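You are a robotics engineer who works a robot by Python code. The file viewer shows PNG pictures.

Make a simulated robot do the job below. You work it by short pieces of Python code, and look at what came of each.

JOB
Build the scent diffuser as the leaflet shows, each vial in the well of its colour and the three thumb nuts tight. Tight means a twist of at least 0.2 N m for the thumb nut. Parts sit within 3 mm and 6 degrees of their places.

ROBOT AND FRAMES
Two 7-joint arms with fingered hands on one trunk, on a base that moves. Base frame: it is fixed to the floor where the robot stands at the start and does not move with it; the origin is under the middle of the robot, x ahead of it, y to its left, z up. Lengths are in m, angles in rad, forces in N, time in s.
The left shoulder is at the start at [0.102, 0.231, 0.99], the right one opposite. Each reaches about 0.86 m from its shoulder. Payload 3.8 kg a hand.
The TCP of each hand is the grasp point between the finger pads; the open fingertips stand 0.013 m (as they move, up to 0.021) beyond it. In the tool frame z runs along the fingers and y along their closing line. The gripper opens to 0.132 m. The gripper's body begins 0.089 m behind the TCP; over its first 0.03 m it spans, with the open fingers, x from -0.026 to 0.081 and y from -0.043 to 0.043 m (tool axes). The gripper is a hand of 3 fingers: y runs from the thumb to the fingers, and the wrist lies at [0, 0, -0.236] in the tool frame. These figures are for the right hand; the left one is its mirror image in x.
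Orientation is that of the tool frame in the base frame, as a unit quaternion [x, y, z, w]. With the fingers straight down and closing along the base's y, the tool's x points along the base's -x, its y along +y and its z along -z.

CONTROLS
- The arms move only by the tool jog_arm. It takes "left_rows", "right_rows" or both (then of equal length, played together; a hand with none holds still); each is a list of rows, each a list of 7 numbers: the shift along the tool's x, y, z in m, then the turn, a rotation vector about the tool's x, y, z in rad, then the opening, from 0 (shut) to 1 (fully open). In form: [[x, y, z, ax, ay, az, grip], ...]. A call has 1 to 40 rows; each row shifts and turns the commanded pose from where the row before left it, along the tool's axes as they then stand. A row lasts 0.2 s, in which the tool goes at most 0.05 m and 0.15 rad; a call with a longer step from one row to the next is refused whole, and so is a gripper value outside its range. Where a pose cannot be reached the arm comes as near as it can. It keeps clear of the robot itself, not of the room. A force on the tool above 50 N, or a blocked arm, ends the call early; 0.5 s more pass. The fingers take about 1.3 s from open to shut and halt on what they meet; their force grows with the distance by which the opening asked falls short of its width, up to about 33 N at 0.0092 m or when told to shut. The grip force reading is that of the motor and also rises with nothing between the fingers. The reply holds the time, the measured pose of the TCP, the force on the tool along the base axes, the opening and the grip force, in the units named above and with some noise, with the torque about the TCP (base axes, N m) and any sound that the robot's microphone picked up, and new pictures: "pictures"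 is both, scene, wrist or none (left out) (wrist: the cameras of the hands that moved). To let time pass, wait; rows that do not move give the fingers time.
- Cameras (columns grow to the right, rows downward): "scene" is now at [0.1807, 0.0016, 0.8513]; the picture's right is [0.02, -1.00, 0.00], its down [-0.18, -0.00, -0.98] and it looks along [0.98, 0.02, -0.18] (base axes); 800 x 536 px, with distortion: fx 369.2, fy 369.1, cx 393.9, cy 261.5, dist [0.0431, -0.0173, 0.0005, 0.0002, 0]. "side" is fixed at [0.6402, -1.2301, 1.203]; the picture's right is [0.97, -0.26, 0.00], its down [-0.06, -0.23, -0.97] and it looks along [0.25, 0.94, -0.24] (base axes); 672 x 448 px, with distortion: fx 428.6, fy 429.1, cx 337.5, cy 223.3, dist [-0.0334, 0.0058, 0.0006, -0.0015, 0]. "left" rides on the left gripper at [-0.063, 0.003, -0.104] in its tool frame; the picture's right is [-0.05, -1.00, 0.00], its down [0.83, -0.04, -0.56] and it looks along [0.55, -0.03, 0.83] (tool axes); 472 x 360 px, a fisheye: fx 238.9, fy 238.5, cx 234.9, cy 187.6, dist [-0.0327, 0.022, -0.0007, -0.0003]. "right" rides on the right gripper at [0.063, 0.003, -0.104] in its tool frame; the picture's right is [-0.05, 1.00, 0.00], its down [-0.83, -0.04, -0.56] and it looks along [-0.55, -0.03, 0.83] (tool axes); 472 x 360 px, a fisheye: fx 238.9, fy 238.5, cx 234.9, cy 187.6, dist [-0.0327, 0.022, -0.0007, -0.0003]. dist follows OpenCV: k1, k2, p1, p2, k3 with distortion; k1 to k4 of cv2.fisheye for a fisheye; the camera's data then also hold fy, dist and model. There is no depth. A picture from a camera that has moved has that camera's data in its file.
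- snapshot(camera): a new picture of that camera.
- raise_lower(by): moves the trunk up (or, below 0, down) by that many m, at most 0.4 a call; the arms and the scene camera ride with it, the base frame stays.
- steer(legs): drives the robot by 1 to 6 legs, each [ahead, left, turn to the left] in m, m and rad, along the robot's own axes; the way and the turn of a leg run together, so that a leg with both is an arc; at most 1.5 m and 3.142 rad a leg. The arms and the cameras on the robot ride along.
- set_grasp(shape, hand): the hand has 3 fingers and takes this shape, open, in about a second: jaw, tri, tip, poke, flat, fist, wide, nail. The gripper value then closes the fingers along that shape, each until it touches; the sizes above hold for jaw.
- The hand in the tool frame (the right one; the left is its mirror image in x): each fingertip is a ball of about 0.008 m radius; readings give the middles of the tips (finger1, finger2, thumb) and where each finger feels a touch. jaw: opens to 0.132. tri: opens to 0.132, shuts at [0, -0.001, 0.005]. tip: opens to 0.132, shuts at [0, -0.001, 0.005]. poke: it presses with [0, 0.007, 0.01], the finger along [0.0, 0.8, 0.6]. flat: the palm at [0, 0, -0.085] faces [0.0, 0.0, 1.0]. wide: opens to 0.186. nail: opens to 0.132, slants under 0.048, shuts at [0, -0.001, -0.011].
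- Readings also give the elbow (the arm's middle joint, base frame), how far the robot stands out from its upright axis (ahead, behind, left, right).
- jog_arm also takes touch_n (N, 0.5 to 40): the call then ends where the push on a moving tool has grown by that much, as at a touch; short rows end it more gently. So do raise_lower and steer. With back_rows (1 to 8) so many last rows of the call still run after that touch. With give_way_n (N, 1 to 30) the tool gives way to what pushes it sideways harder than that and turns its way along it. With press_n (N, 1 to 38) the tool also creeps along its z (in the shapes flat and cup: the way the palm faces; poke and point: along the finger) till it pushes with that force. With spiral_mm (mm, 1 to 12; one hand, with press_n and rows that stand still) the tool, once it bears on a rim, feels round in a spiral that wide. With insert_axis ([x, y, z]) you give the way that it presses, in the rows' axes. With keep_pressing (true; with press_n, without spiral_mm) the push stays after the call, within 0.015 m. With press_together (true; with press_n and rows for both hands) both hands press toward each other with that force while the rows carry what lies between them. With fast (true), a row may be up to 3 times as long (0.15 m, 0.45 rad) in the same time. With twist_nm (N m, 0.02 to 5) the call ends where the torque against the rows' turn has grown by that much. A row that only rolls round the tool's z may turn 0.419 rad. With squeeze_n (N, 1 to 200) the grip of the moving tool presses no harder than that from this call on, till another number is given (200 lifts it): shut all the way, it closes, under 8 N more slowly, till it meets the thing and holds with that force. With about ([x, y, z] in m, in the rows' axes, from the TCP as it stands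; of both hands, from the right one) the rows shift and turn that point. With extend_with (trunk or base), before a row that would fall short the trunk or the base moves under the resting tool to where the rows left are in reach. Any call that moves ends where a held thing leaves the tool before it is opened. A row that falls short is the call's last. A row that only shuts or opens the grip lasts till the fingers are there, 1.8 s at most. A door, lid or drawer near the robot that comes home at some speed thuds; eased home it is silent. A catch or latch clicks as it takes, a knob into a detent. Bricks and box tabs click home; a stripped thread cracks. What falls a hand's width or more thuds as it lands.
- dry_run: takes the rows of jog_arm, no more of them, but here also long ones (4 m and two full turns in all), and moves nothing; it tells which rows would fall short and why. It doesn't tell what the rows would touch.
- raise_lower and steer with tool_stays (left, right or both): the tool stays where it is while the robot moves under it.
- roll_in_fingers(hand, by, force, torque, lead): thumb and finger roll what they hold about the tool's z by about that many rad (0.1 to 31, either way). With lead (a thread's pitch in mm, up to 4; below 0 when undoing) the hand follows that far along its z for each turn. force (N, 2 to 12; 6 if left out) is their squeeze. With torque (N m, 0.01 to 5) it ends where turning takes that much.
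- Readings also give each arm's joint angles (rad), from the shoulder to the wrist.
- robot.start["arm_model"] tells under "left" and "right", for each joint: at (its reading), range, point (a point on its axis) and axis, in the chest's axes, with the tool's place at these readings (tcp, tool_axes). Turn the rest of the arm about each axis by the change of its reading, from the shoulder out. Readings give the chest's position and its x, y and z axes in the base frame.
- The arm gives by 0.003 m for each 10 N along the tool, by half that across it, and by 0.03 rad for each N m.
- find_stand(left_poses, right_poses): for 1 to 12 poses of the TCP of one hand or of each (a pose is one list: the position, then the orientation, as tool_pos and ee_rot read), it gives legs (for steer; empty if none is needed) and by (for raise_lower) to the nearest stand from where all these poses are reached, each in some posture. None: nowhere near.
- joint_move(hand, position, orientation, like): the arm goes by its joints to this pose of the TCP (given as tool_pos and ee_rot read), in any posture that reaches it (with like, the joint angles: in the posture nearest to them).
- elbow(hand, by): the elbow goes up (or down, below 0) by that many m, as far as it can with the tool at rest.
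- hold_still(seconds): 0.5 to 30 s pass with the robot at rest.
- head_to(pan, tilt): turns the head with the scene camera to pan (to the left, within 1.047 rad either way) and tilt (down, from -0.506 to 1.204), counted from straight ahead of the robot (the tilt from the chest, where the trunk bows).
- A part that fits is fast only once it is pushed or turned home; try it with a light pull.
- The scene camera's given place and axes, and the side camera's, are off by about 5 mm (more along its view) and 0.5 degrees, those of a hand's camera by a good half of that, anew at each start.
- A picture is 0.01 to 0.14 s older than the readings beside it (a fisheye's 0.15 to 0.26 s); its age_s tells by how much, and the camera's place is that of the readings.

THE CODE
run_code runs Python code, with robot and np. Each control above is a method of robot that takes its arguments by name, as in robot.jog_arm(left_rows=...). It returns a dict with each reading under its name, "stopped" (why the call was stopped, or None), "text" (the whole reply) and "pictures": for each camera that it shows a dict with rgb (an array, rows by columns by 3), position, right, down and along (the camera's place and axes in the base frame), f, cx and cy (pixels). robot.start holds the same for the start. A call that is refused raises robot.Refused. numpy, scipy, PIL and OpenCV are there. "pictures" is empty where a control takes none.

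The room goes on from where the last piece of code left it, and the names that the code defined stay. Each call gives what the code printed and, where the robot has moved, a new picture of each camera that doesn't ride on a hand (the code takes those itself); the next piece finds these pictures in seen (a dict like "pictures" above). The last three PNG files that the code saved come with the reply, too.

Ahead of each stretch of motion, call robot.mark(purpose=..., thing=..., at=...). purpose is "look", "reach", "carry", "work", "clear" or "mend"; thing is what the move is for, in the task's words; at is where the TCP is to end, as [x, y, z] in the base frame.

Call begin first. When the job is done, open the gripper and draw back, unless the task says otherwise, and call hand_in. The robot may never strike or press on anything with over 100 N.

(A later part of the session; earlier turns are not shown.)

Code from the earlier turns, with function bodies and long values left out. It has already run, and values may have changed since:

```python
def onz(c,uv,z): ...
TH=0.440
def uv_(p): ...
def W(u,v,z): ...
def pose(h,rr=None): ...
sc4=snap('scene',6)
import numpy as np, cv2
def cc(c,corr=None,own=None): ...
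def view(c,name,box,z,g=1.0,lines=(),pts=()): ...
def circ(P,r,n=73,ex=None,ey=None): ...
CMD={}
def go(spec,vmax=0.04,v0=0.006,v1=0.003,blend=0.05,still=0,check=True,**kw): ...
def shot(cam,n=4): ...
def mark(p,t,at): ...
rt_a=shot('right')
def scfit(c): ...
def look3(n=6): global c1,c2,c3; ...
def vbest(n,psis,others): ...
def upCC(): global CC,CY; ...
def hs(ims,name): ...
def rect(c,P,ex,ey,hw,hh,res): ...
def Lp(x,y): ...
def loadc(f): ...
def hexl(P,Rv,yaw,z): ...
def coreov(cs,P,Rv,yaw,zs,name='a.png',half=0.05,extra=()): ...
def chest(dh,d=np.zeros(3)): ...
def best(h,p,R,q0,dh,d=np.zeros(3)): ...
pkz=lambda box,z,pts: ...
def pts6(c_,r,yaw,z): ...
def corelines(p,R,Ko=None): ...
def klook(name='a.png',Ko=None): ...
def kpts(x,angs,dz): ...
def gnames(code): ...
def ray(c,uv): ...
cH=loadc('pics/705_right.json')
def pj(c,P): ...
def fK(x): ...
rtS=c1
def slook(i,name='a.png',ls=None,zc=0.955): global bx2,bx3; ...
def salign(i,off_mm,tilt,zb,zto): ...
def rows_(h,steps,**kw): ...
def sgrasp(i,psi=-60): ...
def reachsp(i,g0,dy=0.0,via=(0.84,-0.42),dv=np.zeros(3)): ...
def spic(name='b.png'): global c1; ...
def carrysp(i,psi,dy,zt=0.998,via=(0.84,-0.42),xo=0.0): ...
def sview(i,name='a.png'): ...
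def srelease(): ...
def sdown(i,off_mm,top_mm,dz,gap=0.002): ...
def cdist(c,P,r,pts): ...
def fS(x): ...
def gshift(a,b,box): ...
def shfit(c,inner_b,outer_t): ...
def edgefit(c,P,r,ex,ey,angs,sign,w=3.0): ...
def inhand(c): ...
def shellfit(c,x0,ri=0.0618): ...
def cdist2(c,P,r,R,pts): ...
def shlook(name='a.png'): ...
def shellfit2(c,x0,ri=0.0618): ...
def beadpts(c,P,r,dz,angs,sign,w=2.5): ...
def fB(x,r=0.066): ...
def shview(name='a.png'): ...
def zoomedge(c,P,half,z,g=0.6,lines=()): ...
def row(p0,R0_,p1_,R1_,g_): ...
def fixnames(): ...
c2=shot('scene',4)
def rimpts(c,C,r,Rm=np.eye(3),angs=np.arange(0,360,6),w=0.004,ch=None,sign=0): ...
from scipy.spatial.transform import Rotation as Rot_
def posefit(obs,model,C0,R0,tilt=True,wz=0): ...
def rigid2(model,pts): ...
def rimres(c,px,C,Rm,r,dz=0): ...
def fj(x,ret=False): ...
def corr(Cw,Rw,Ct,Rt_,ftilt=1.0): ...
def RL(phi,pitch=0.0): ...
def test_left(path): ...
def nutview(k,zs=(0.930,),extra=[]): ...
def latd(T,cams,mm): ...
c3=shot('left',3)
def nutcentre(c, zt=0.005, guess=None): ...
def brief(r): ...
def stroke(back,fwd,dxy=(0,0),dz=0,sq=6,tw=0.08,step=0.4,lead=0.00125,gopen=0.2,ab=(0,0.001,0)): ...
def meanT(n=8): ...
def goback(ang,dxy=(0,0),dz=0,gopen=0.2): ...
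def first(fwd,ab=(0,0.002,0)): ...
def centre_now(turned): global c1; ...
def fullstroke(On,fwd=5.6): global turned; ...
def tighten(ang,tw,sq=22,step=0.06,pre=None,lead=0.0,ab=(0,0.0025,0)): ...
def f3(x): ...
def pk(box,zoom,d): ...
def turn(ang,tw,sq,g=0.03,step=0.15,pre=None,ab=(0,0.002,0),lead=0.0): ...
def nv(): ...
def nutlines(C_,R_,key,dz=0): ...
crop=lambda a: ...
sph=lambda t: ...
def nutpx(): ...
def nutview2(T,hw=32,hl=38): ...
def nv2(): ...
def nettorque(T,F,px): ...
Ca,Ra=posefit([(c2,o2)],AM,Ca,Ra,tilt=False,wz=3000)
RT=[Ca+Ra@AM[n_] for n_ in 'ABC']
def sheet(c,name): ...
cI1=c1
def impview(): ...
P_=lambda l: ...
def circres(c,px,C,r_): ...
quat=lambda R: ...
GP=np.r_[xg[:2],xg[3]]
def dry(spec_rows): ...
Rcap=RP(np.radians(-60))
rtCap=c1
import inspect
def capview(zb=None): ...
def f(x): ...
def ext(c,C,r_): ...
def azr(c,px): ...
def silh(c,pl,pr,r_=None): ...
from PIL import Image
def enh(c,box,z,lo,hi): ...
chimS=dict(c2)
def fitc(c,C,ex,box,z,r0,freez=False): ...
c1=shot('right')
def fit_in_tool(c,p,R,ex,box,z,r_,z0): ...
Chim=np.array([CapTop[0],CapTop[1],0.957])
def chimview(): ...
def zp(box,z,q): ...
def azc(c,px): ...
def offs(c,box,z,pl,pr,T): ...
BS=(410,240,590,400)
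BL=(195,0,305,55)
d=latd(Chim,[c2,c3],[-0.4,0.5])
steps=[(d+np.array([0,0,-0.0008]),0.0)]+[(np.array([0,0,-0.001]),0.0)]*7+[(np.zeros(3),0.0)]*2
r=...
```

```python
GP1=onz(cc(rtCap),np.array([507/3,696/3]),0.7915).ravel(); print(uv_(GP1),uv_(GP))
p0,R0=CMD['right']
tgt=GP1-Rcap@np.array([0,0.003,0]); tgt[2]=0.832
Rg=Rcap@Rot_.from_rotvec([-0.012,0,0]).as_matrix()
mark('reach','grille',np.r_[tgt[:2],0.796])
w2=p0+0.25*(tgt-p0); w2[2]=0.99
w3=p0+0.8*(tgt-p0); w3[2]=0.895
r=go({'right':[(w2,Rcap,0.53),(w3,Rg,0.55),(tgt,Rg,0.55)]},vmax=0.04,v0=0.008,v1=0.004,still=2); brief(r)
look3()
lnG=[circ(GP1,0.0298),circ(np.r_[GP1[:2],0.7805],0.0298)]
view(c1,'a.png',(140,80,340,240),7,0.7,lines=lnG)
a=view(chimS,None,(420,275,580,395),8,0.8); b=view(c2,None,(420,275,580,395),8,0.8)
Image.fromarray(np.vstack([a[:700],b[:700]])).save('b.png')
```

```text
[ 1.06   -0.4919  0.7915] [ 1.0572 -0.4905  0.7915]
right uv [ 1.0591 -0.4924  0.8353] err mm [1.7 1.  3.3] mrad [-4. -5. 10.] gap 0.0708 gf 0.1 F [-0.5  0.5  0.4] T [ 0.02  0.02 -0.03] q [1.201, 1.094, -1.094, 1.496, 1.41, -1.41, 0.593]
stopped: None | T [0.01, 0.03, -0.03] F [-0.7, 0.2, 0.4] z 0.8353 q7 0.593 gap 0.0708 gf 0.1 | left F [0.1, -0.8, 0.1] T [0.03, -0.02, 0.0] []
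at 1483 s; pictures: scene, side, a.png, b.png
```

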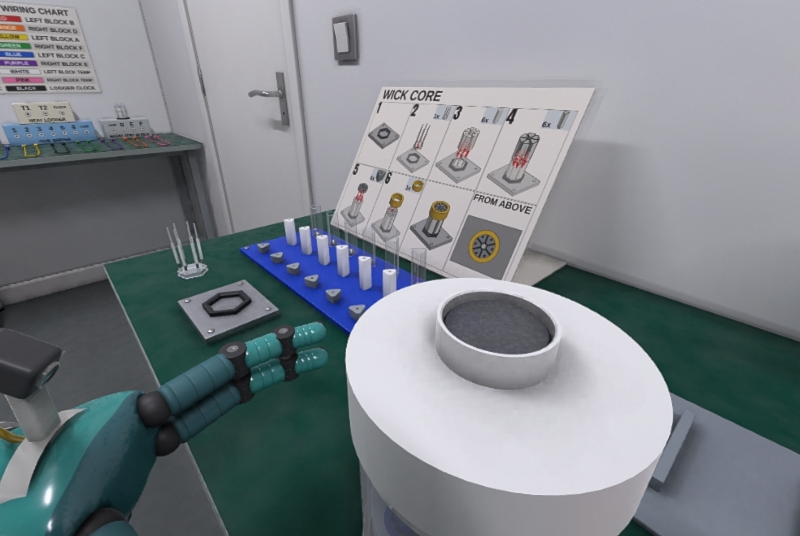

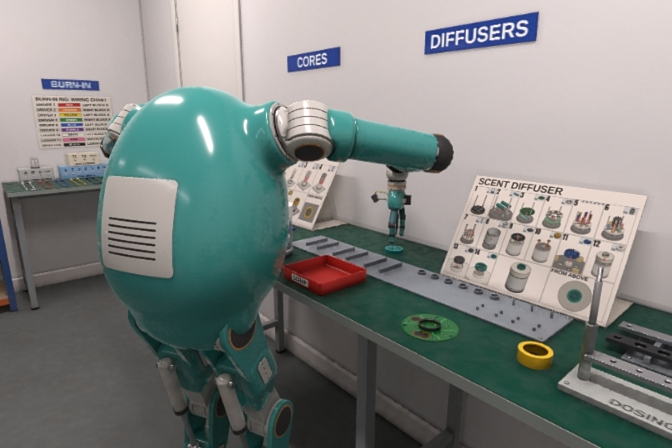

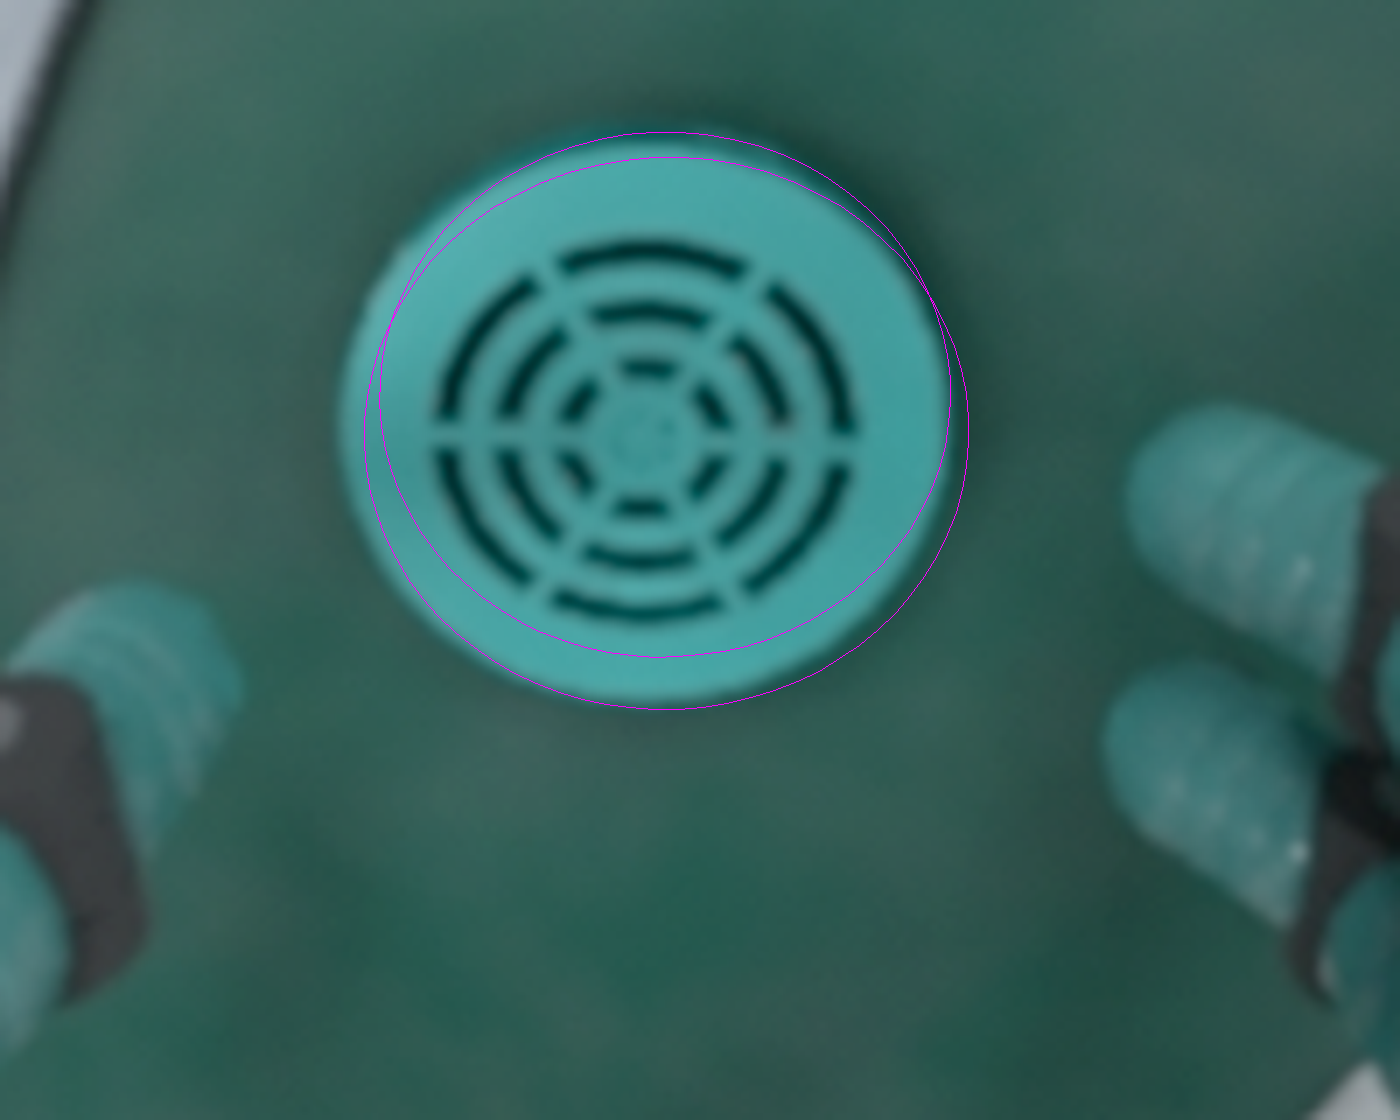

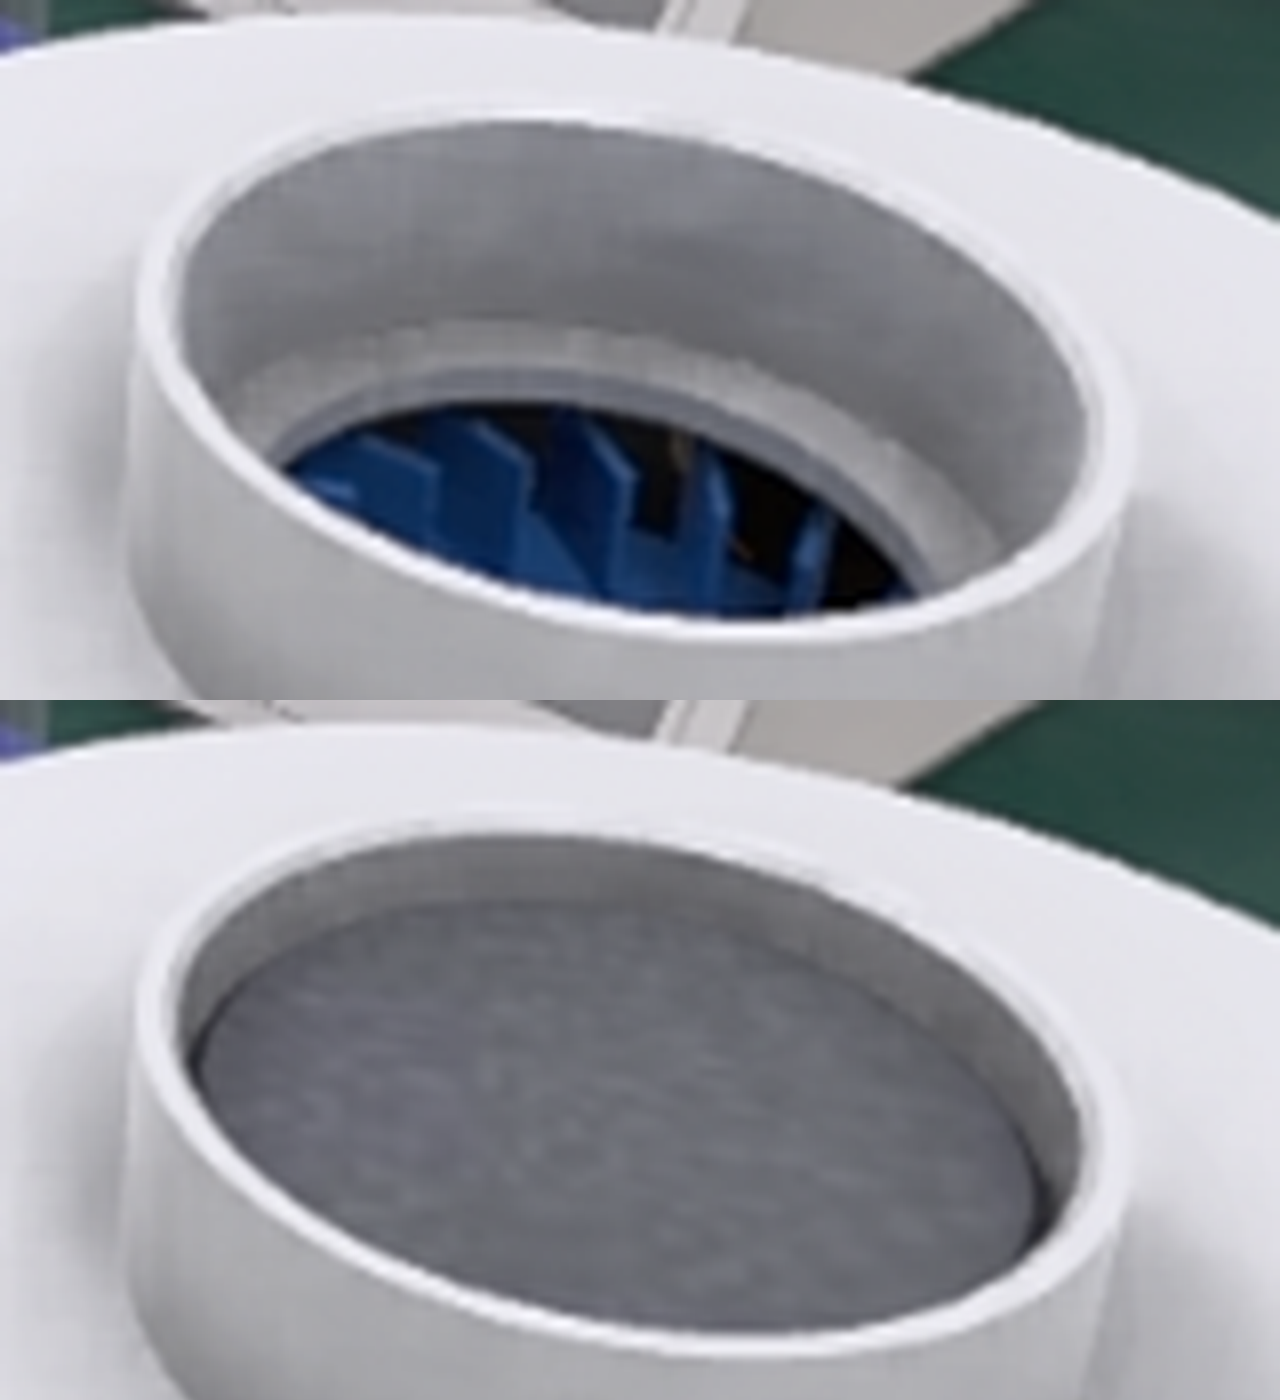

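```python
rtG=dict(c1); pG,RG=pose('right')
GP2,rG=fitc(c1,GP1,[340,951,141,699],(140,80),7,0.0298)
for nm,Pq in (('above',W(1.03,-1.06,0.825)),('p14',W(1.03,-0.83,0.83))):
    L=[]
    for k,v in list(globals().items()):
        if isinstance(v,dict) and 'rgb' in v:
            try:
                q=pj(v,Pq)[0]; dd=Pq-np.array(v['position'])
                if dd@np.array(v['along'])>0 and 10<q[0]<v['rgb'].shape[1]-10 and 10<q[1]<v['rgb'].shape[0]-10:
                    L.append((round(float(np.linalg.norm(dd)/v['f']),5),k,q.round(0).tolist()))
            except Exception as e: pass
    print(nm,sorted(L,key=lambda t:t[0])[:8])
view(cH,'a.png',(0,0,472,360),3,1.0); view(rt_a,'b.png',(0,0,472,360),3,1.0); view(cI1,'c.png',(0,0,472,360),3,1.0)
```

```text
fit [-2.42 -0.82 29.95] [ 0.04 -0.04 -0.04  0.05]
above [(0.00081, 'cb2', [444.0, 230.0]), (0.00105, 'cb', [398.0, 294.0]), (0.00109, 'cH', [281.0, 306.0]), (0.00115, 'rtI', [145.0, 270.0]), (0.00119, 'rtS', [249.0, 222.0]), (0.0012, 'cq', [249.0, 222.0]), (0.00122, 'rt_a', [372.0, 245.0]), (0.00122, 'rt_b', [372.0, 245.0])]
p14 [(0.00061, 'cH', [407.0, 80.0]), (0.00088, 'cI0', [372.0, 299.0]), (0.00089, 'c_2', [269.0, 294.0]), (0.00091, 'rt_a', [429.0, 27.0]), (0.00091, 'rt_b', [429.0, 27.0]), (0.00091, 'rt_c', [429.0, 27.0]), (0.00092, 'cI1', [363.0, 274.0]), (0.00101, 'rtS', [368.0, 49.0])]
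at 1483 s; pictures: a.png, b.png, c.png
```

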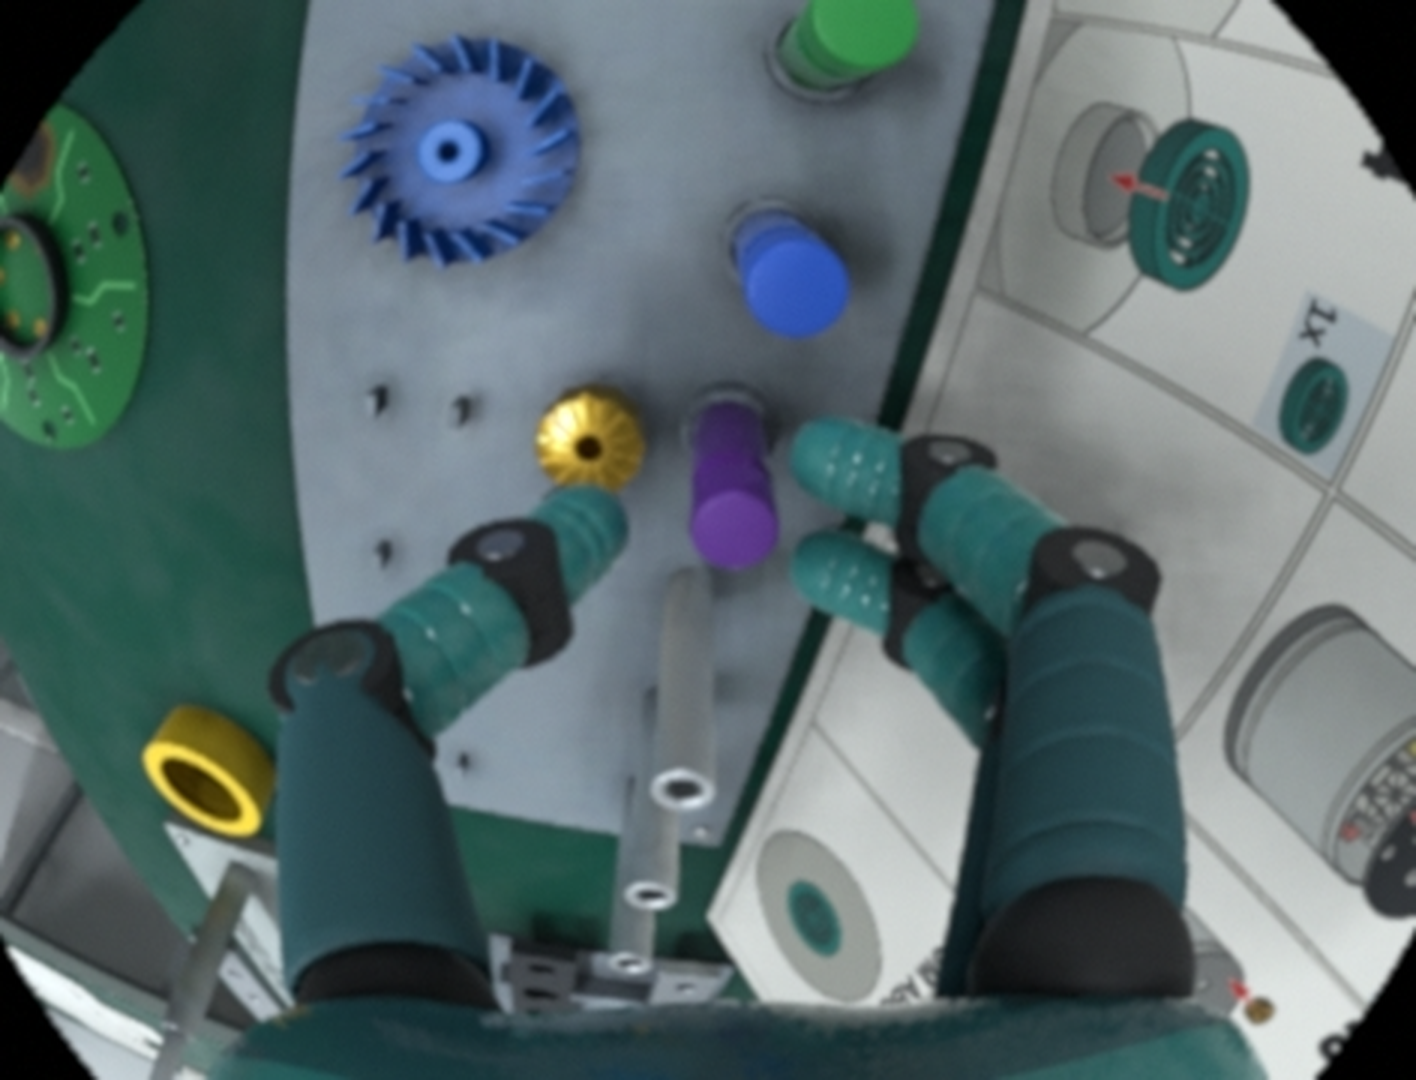

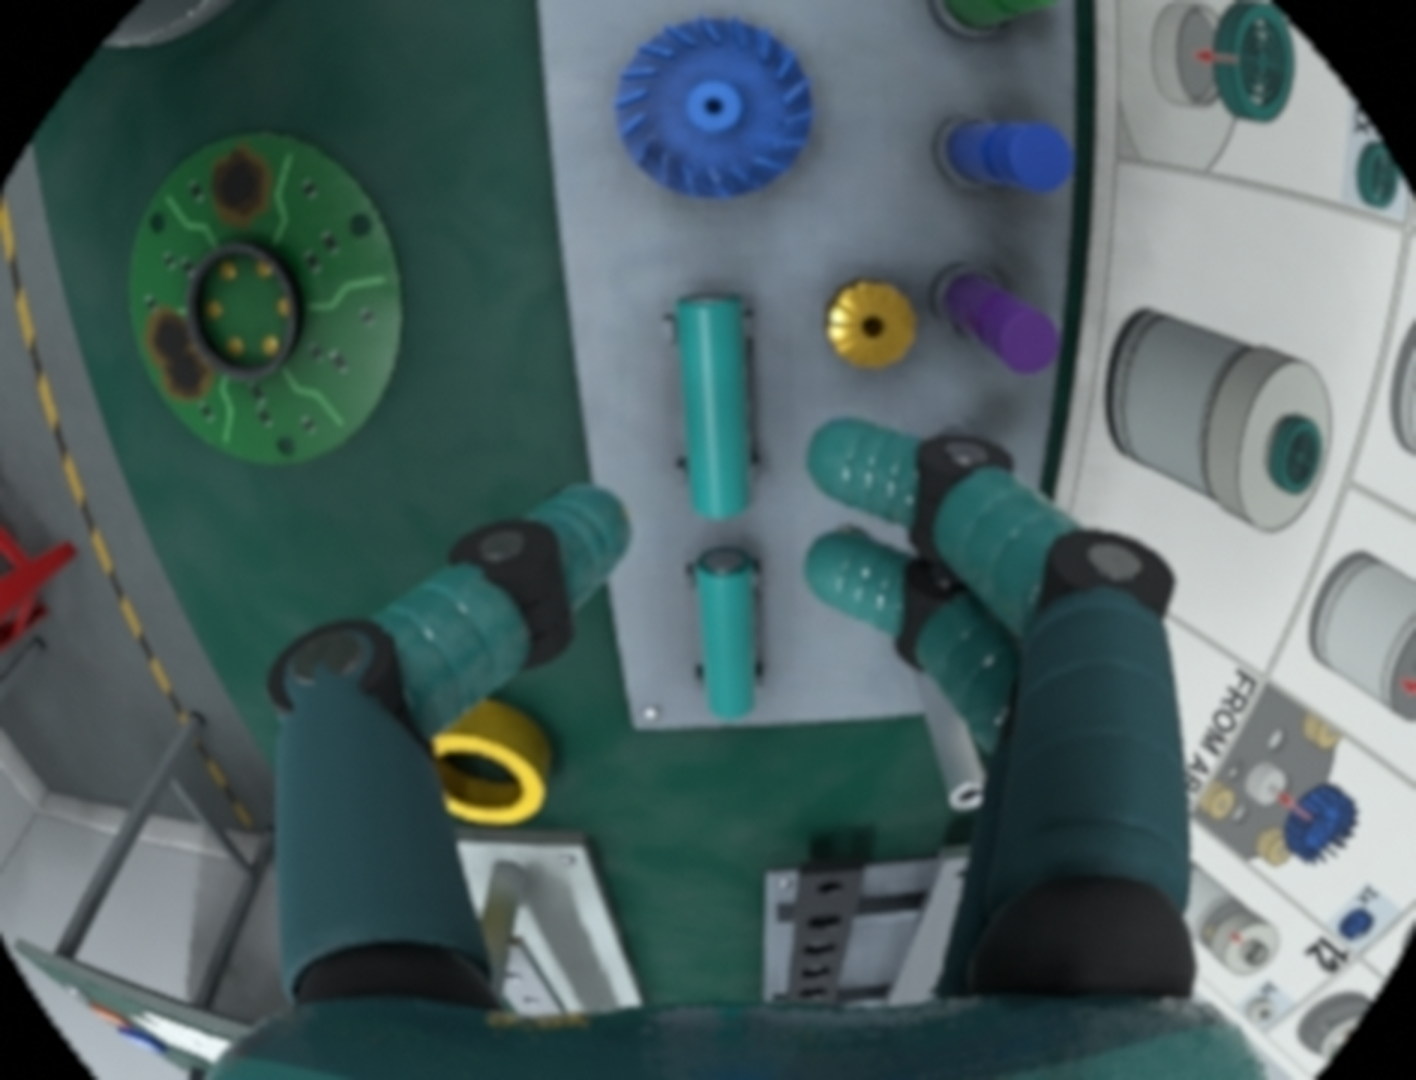

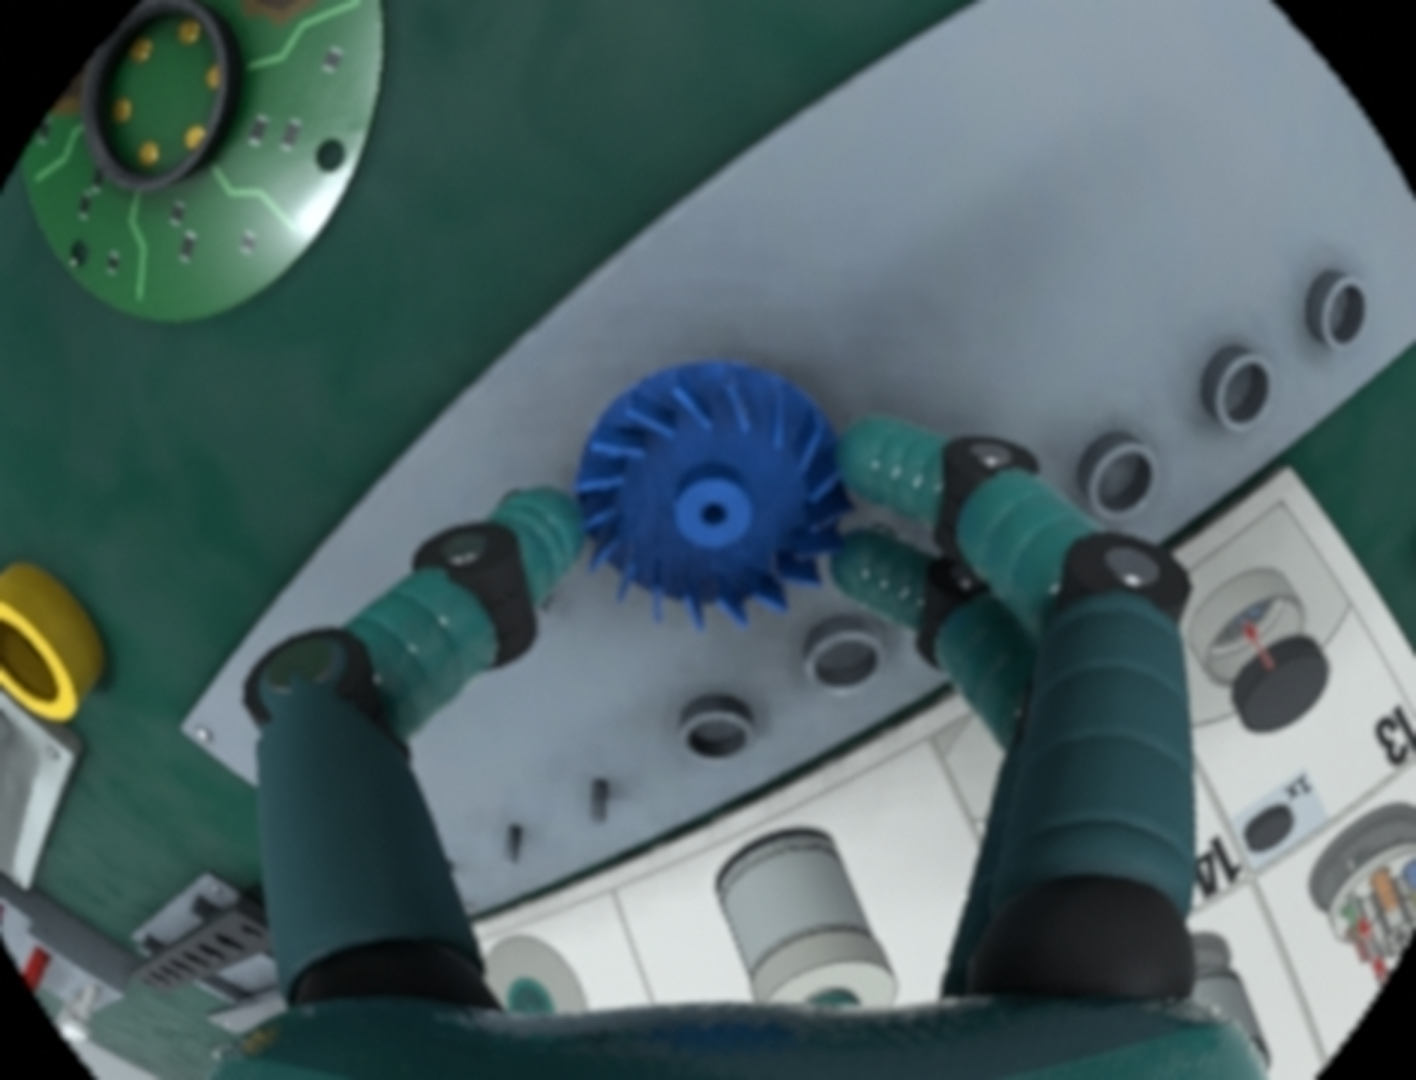

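```python
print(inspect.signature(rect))
import cv2
def lrect(c,v0,v1,s0,s1,res=0.00012,tilt=np.radians(30),u0=1.011,z0=0.781):
    vs=np.arange(v0,v1,-res); ss=np.arange(s1,s0,-res)
    V,Sg=np.meshgrid(vs,ss)
    U=u0+Sg*np.sin(tilt); Z=z0+Sg*np.cos(tilt)
    P=np.c_[np.cos(TH)*U.ravel()-np.sin(TH)*V.ravel(),np.sin(TH)*U.ravel()+np.cos(TH)*V.ravel(),Z.ravel()]
    q=pj(c,P).astype(np.float32)
    return cv2.remap(c['rgb'],q[:,0].reshape(V.shape),q[:,1].reshape(V.shape),cv2.INTER_CUBIC)
print(W(1,0,0), [np.cos(TH),np.sin(TH)])
Image.fromarray(lrect(sc4,-0.69,-1.16,-0.01,0.33,0.00035)).save('a.png')
Image.fromarray(lrect(cH,-0.77,-0.88,0.0,0.11,0.0001)).save('b.png')
Image.fromarray(lrect(rtS,-0.77,-1.15,0.0,0.22,0.00026)).save('c.png')
```

```text
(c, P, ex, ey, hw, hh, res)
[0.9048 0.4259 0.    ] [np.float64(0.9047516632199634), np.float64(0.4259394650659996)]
at 1483 s; pictures: a.png, b.png, c.png
```

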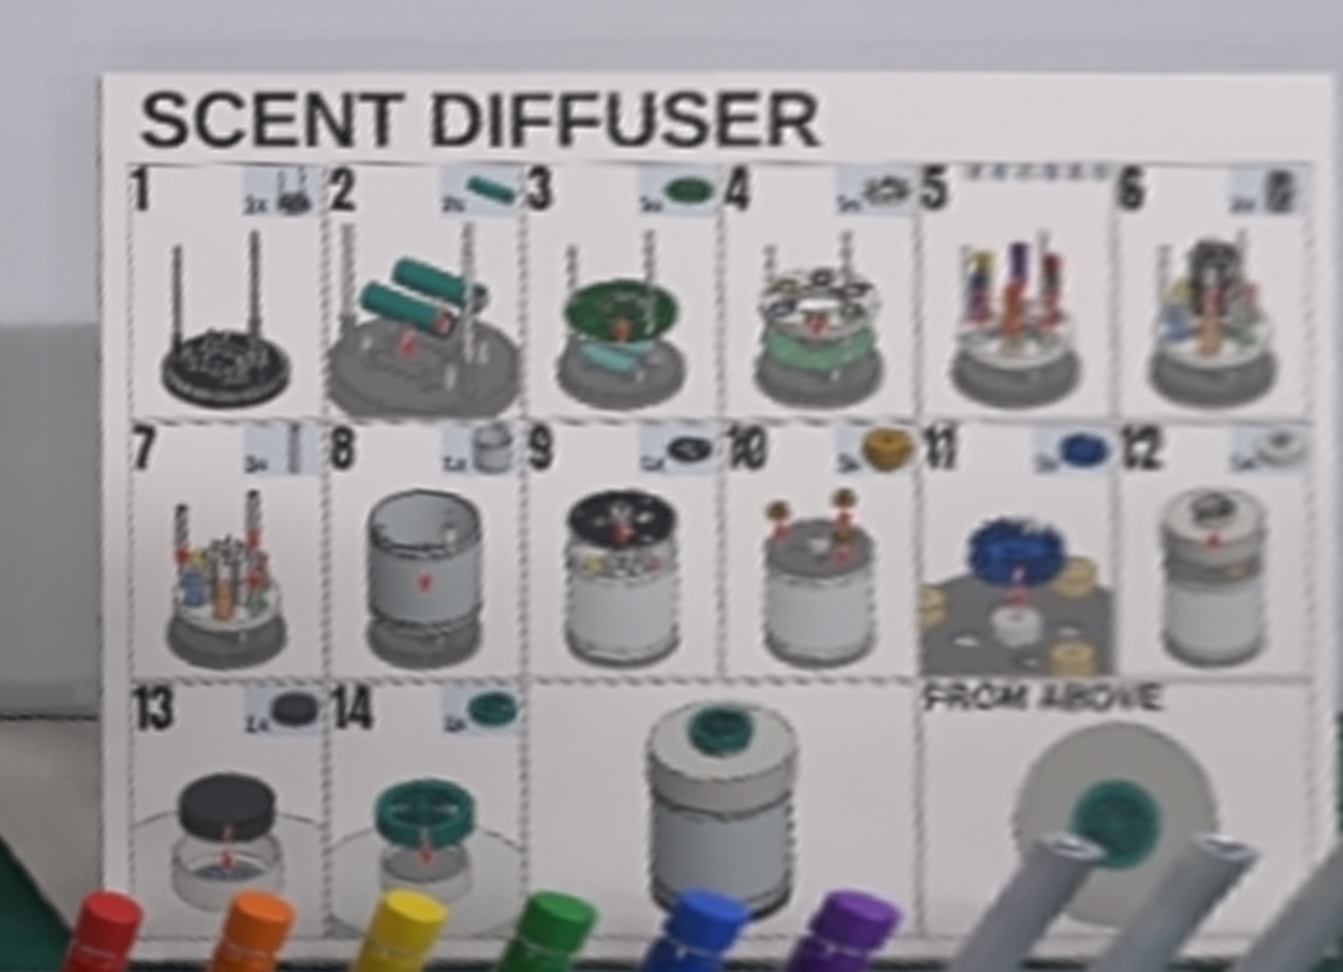

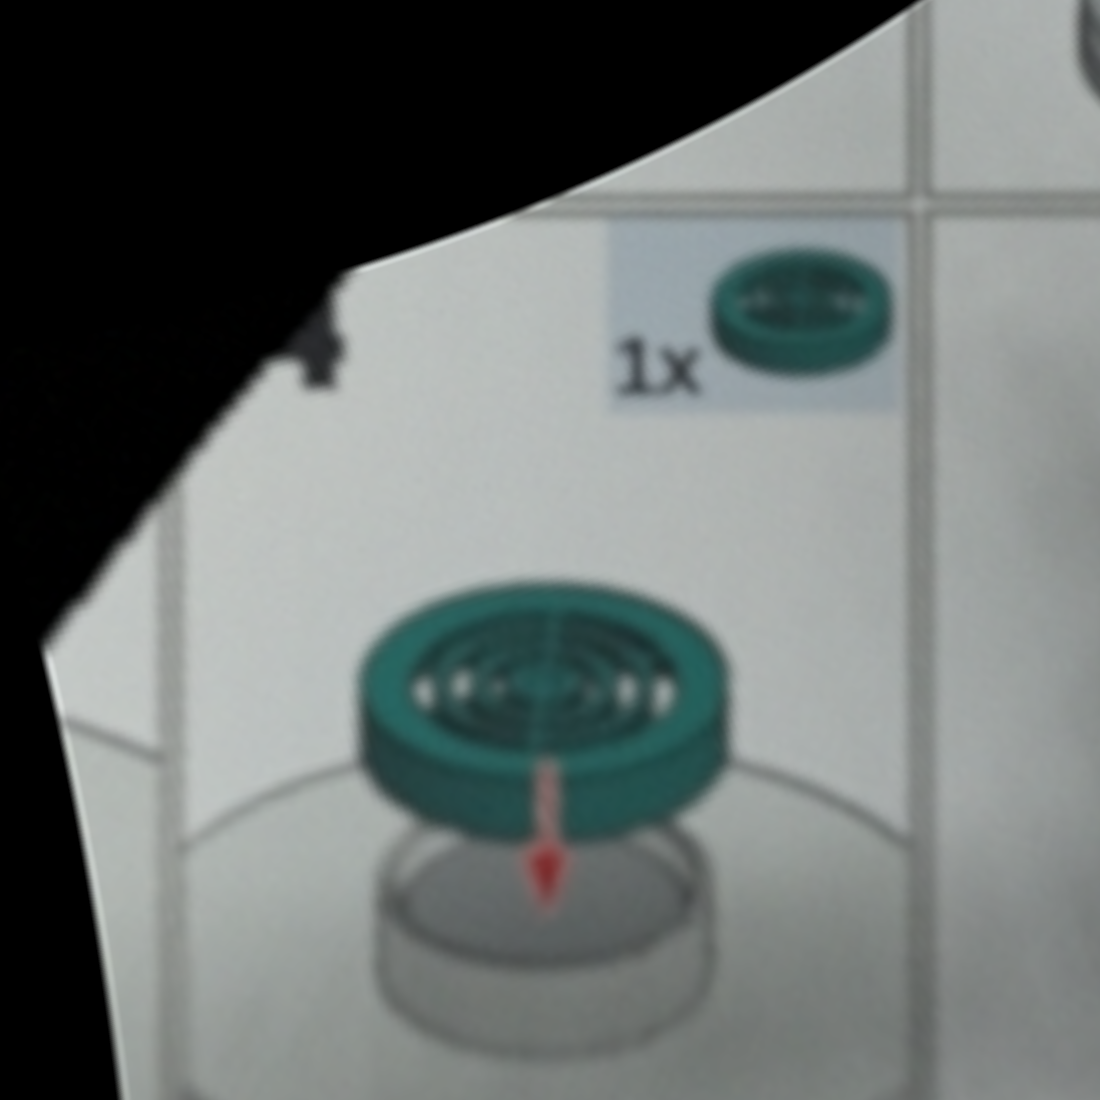

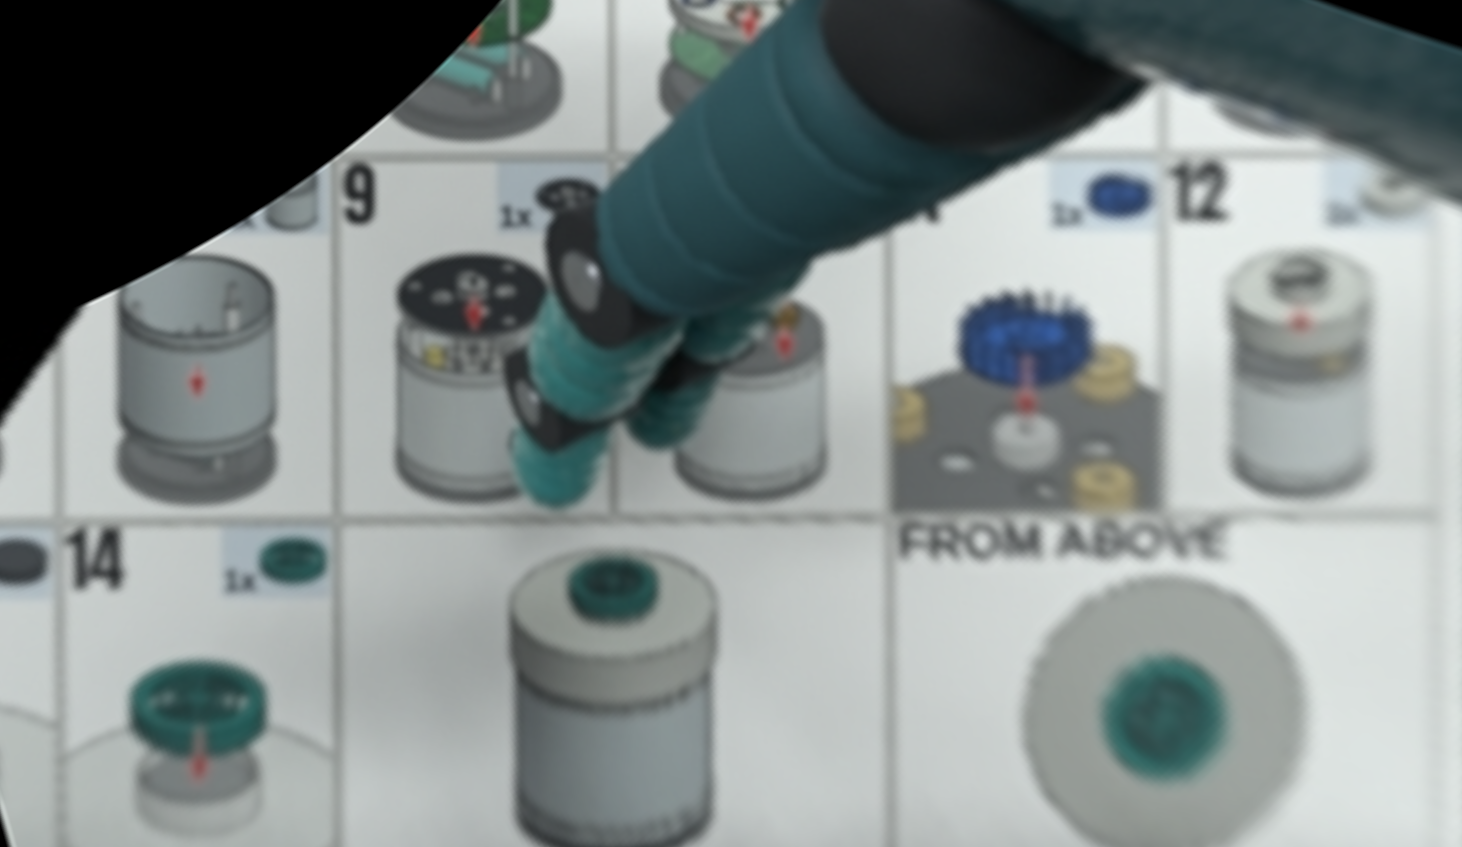

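```python
print([np.degrees(np.arctan2(*(uv_(t)-uv_(Ca))[[1,0]])).round(1) for t in RT],[np.linalg.norm((t-Ca)[:2]).round(4) for t in RT])
print('Ra yaw uv',np.degrees(np.arctan2(Ra[1,0],Ra[0,0])-TH))
bG=(140,80)
for a,b in (((432,435),(860,448)),((543,268),(738,602)),((762,275),(538,597))):
    A=onz(cc(rtG),zp(bG,7,a),0.7915).ravel(); B=onz(cc(rtG),zp(bG,7,b),0.7915).ravel(); dd=uv_(B)-uv_(A)
    print(np.degrees(np.arctan2(dd[1],dd[0]))%60)
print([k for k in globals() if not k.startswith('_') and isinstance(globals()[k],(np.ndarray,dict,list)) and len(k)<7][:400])
```

```text
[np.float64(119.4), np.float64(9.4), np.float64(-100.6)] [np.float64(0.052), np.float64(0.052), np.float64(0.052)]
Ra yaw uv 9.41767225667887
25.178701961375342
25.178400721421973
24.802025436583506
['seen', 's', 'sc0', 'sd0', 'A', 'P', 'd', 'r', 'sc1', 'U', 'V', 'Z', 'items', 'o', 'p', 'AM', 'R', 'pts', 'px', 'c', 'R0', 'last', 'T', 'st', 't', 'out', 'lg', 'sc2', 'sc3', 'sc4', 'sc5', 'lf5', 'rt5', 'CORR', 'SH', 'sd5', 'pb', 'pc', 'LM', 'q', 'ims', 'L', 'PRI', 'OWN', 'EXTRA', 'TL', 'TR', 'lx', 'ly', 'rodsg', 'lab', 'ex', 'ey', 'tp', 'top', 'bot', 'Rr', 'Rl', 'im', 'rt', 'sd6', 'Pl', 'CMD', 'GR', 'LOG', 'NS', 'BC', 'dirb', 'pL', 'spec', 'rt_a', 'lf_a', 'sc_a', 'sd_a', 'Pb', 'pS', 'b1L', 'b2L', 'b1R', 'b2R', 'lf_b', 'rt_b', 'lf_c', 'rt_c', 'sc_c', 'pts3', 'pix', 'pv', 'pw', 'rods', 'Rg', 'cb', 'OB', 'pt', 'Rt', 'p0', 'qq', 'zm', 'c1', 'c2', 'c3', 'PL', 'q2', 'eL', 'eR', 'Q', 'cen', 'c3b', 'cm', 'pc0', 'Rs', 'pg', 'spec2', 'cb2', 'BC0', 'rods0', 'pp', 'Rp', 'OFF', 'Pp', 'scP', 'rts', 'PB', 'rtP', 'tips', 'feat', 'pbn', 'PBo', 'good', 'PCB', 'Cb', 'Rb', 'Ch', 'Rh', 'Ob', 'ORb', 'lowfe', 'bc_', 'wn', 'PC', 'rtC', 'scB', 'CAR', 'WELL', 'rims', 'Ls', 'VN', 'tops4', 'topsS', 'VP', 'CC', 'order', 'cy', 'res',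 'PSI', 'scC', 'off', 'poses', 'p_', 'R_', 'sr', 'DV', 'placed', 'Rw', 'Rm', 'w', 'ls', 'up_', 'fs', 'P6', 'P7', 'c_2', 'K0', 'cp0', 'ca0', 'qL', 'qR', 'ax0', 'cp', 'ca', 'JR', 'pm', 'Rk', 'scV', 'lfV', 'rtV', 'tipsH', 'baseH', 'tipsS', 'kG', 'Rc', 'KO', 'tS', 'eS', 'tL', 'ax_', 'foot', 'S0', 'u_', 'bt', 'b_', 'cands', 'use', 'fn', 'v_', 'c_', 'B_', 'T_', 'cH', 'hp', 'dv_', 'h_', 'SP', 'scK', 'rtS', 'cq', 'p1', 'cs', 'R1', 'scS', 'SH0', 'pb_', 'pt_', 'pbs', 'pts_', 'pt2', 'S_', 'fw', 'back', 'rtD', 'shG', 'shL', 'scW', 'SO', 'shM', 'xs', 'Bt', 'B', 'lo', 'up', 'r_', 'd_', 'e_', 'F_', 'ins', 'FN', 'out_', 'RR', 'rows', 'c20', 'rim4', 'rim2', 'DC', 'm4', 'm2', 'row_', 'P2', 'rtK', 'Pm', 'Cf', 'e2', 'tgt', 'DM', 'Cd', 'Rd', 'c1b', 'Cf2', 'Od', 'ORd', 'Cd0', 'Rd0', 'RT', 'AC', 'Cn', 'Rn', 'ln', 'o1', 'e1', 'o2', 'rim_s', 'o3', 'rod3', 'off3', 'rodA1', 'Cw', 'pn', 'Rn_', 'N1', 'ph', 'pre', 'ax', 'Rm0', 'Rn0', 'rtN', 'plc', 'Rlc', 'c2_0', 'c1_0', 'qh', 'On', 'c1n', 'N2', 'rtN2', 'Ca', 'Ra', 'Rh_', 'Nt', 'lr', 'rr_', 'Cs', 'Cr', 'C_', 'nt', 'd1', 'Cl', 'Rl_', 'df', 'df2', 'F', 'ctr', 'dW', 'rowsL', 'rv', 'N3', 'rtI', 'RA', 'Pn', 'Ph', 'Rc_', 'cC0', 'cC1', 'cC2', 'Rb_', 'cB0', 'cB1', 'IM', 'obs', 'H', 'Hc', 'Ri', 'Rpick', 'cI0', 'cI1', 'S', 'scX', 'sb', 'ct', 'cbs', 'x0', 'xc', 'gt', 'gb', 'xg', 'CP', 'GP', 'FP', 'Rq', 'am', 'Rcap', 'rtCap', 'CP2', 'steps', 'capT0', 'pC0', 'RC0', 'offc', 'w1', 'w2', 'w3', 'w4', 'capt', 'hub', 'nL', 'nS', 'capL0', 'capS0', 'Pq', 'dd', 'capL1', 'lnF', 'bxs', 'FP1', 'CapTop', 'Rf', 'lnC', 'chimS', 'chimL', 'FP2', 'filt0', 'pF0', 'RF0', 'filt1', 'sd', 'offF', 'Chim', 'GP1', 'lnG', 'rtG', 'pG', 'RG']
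at 1483 s; pictures: none, as the robot has not moved
```

```python
p,R=pose('right')
d=(GP2-p)-Rcap@np.array([-0.0005,0.002,0]); d[2]=0; print(d)
steps=[(d/3+np.array([0,0,-0.005]),0.55)]*3+[(np.array([0,0,-0.005]),0.55)]*3+[(np.array([0,0,-0.003]),0.55)]*2+[(np.array([0,0,-0.0012]),0.55)]*8+[(np.zeros(3),0.55)]*2
r=rows_('right',steps,touch_n=2.0); brief(r)
print(r['right_fingertips'], Rot_.from_matrix(Rcap.T@pose('right')[1]).as_rotvec())
c1=shot('right')
lnG=[circ(GP2,rG),circ(np.r_[GP2[:2],0.7805],rG)]
view(c1,'a.png',(140,90,340,250),7,0.7,lines=lnG)
```

```text
[-0.0034 -0.0013  0.    ]
STOPPED: stopped in row 14 (right hand): the force on the tool changed by as much as was asked; the commanded pose now lies on the row's line, as far along as the tool got
  * stopped in row 14 (right hand) : the force on the tool changed by as much as was asked; the commanded pose now lies on the row's line, as far along as the tool got
right uv [ 1.057  -0.4924  0.7936] err mm [3.2 0.8 7.2] mrad [-4. -2.  8.] gap 0.0711 gf 0.1 F [ 0.4 -0.3  0.5] T [ 0.01 -0.   -0.02] q [1.147, 1.051, -1.112, 1.456, 1.363, -1.346, 0.586]
stopped: stopped in row 14 (right hand): the force on the tool changed by as much as was asked; the commanded pose now lies on the row's line, as far along as the tool got | T [0.01, 0.0, -0.02] F [0.5, -0.1, 0.5] z 0.7936 q7 0.586 gap 0.0711 gf 0.1 | left F [-0.3, 0.3, -0.1] T [0.02, 0.02, -0.01] []
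[[0.0129, 0.0438, 0.0051], [-0.0118, 0.0443, 0.0044], [-0.0007, -0.0448, 0.0038]] [-0.0119 -0.0046 -0.008 ]
at 1486 s; pictures: scene, side, a.png
```

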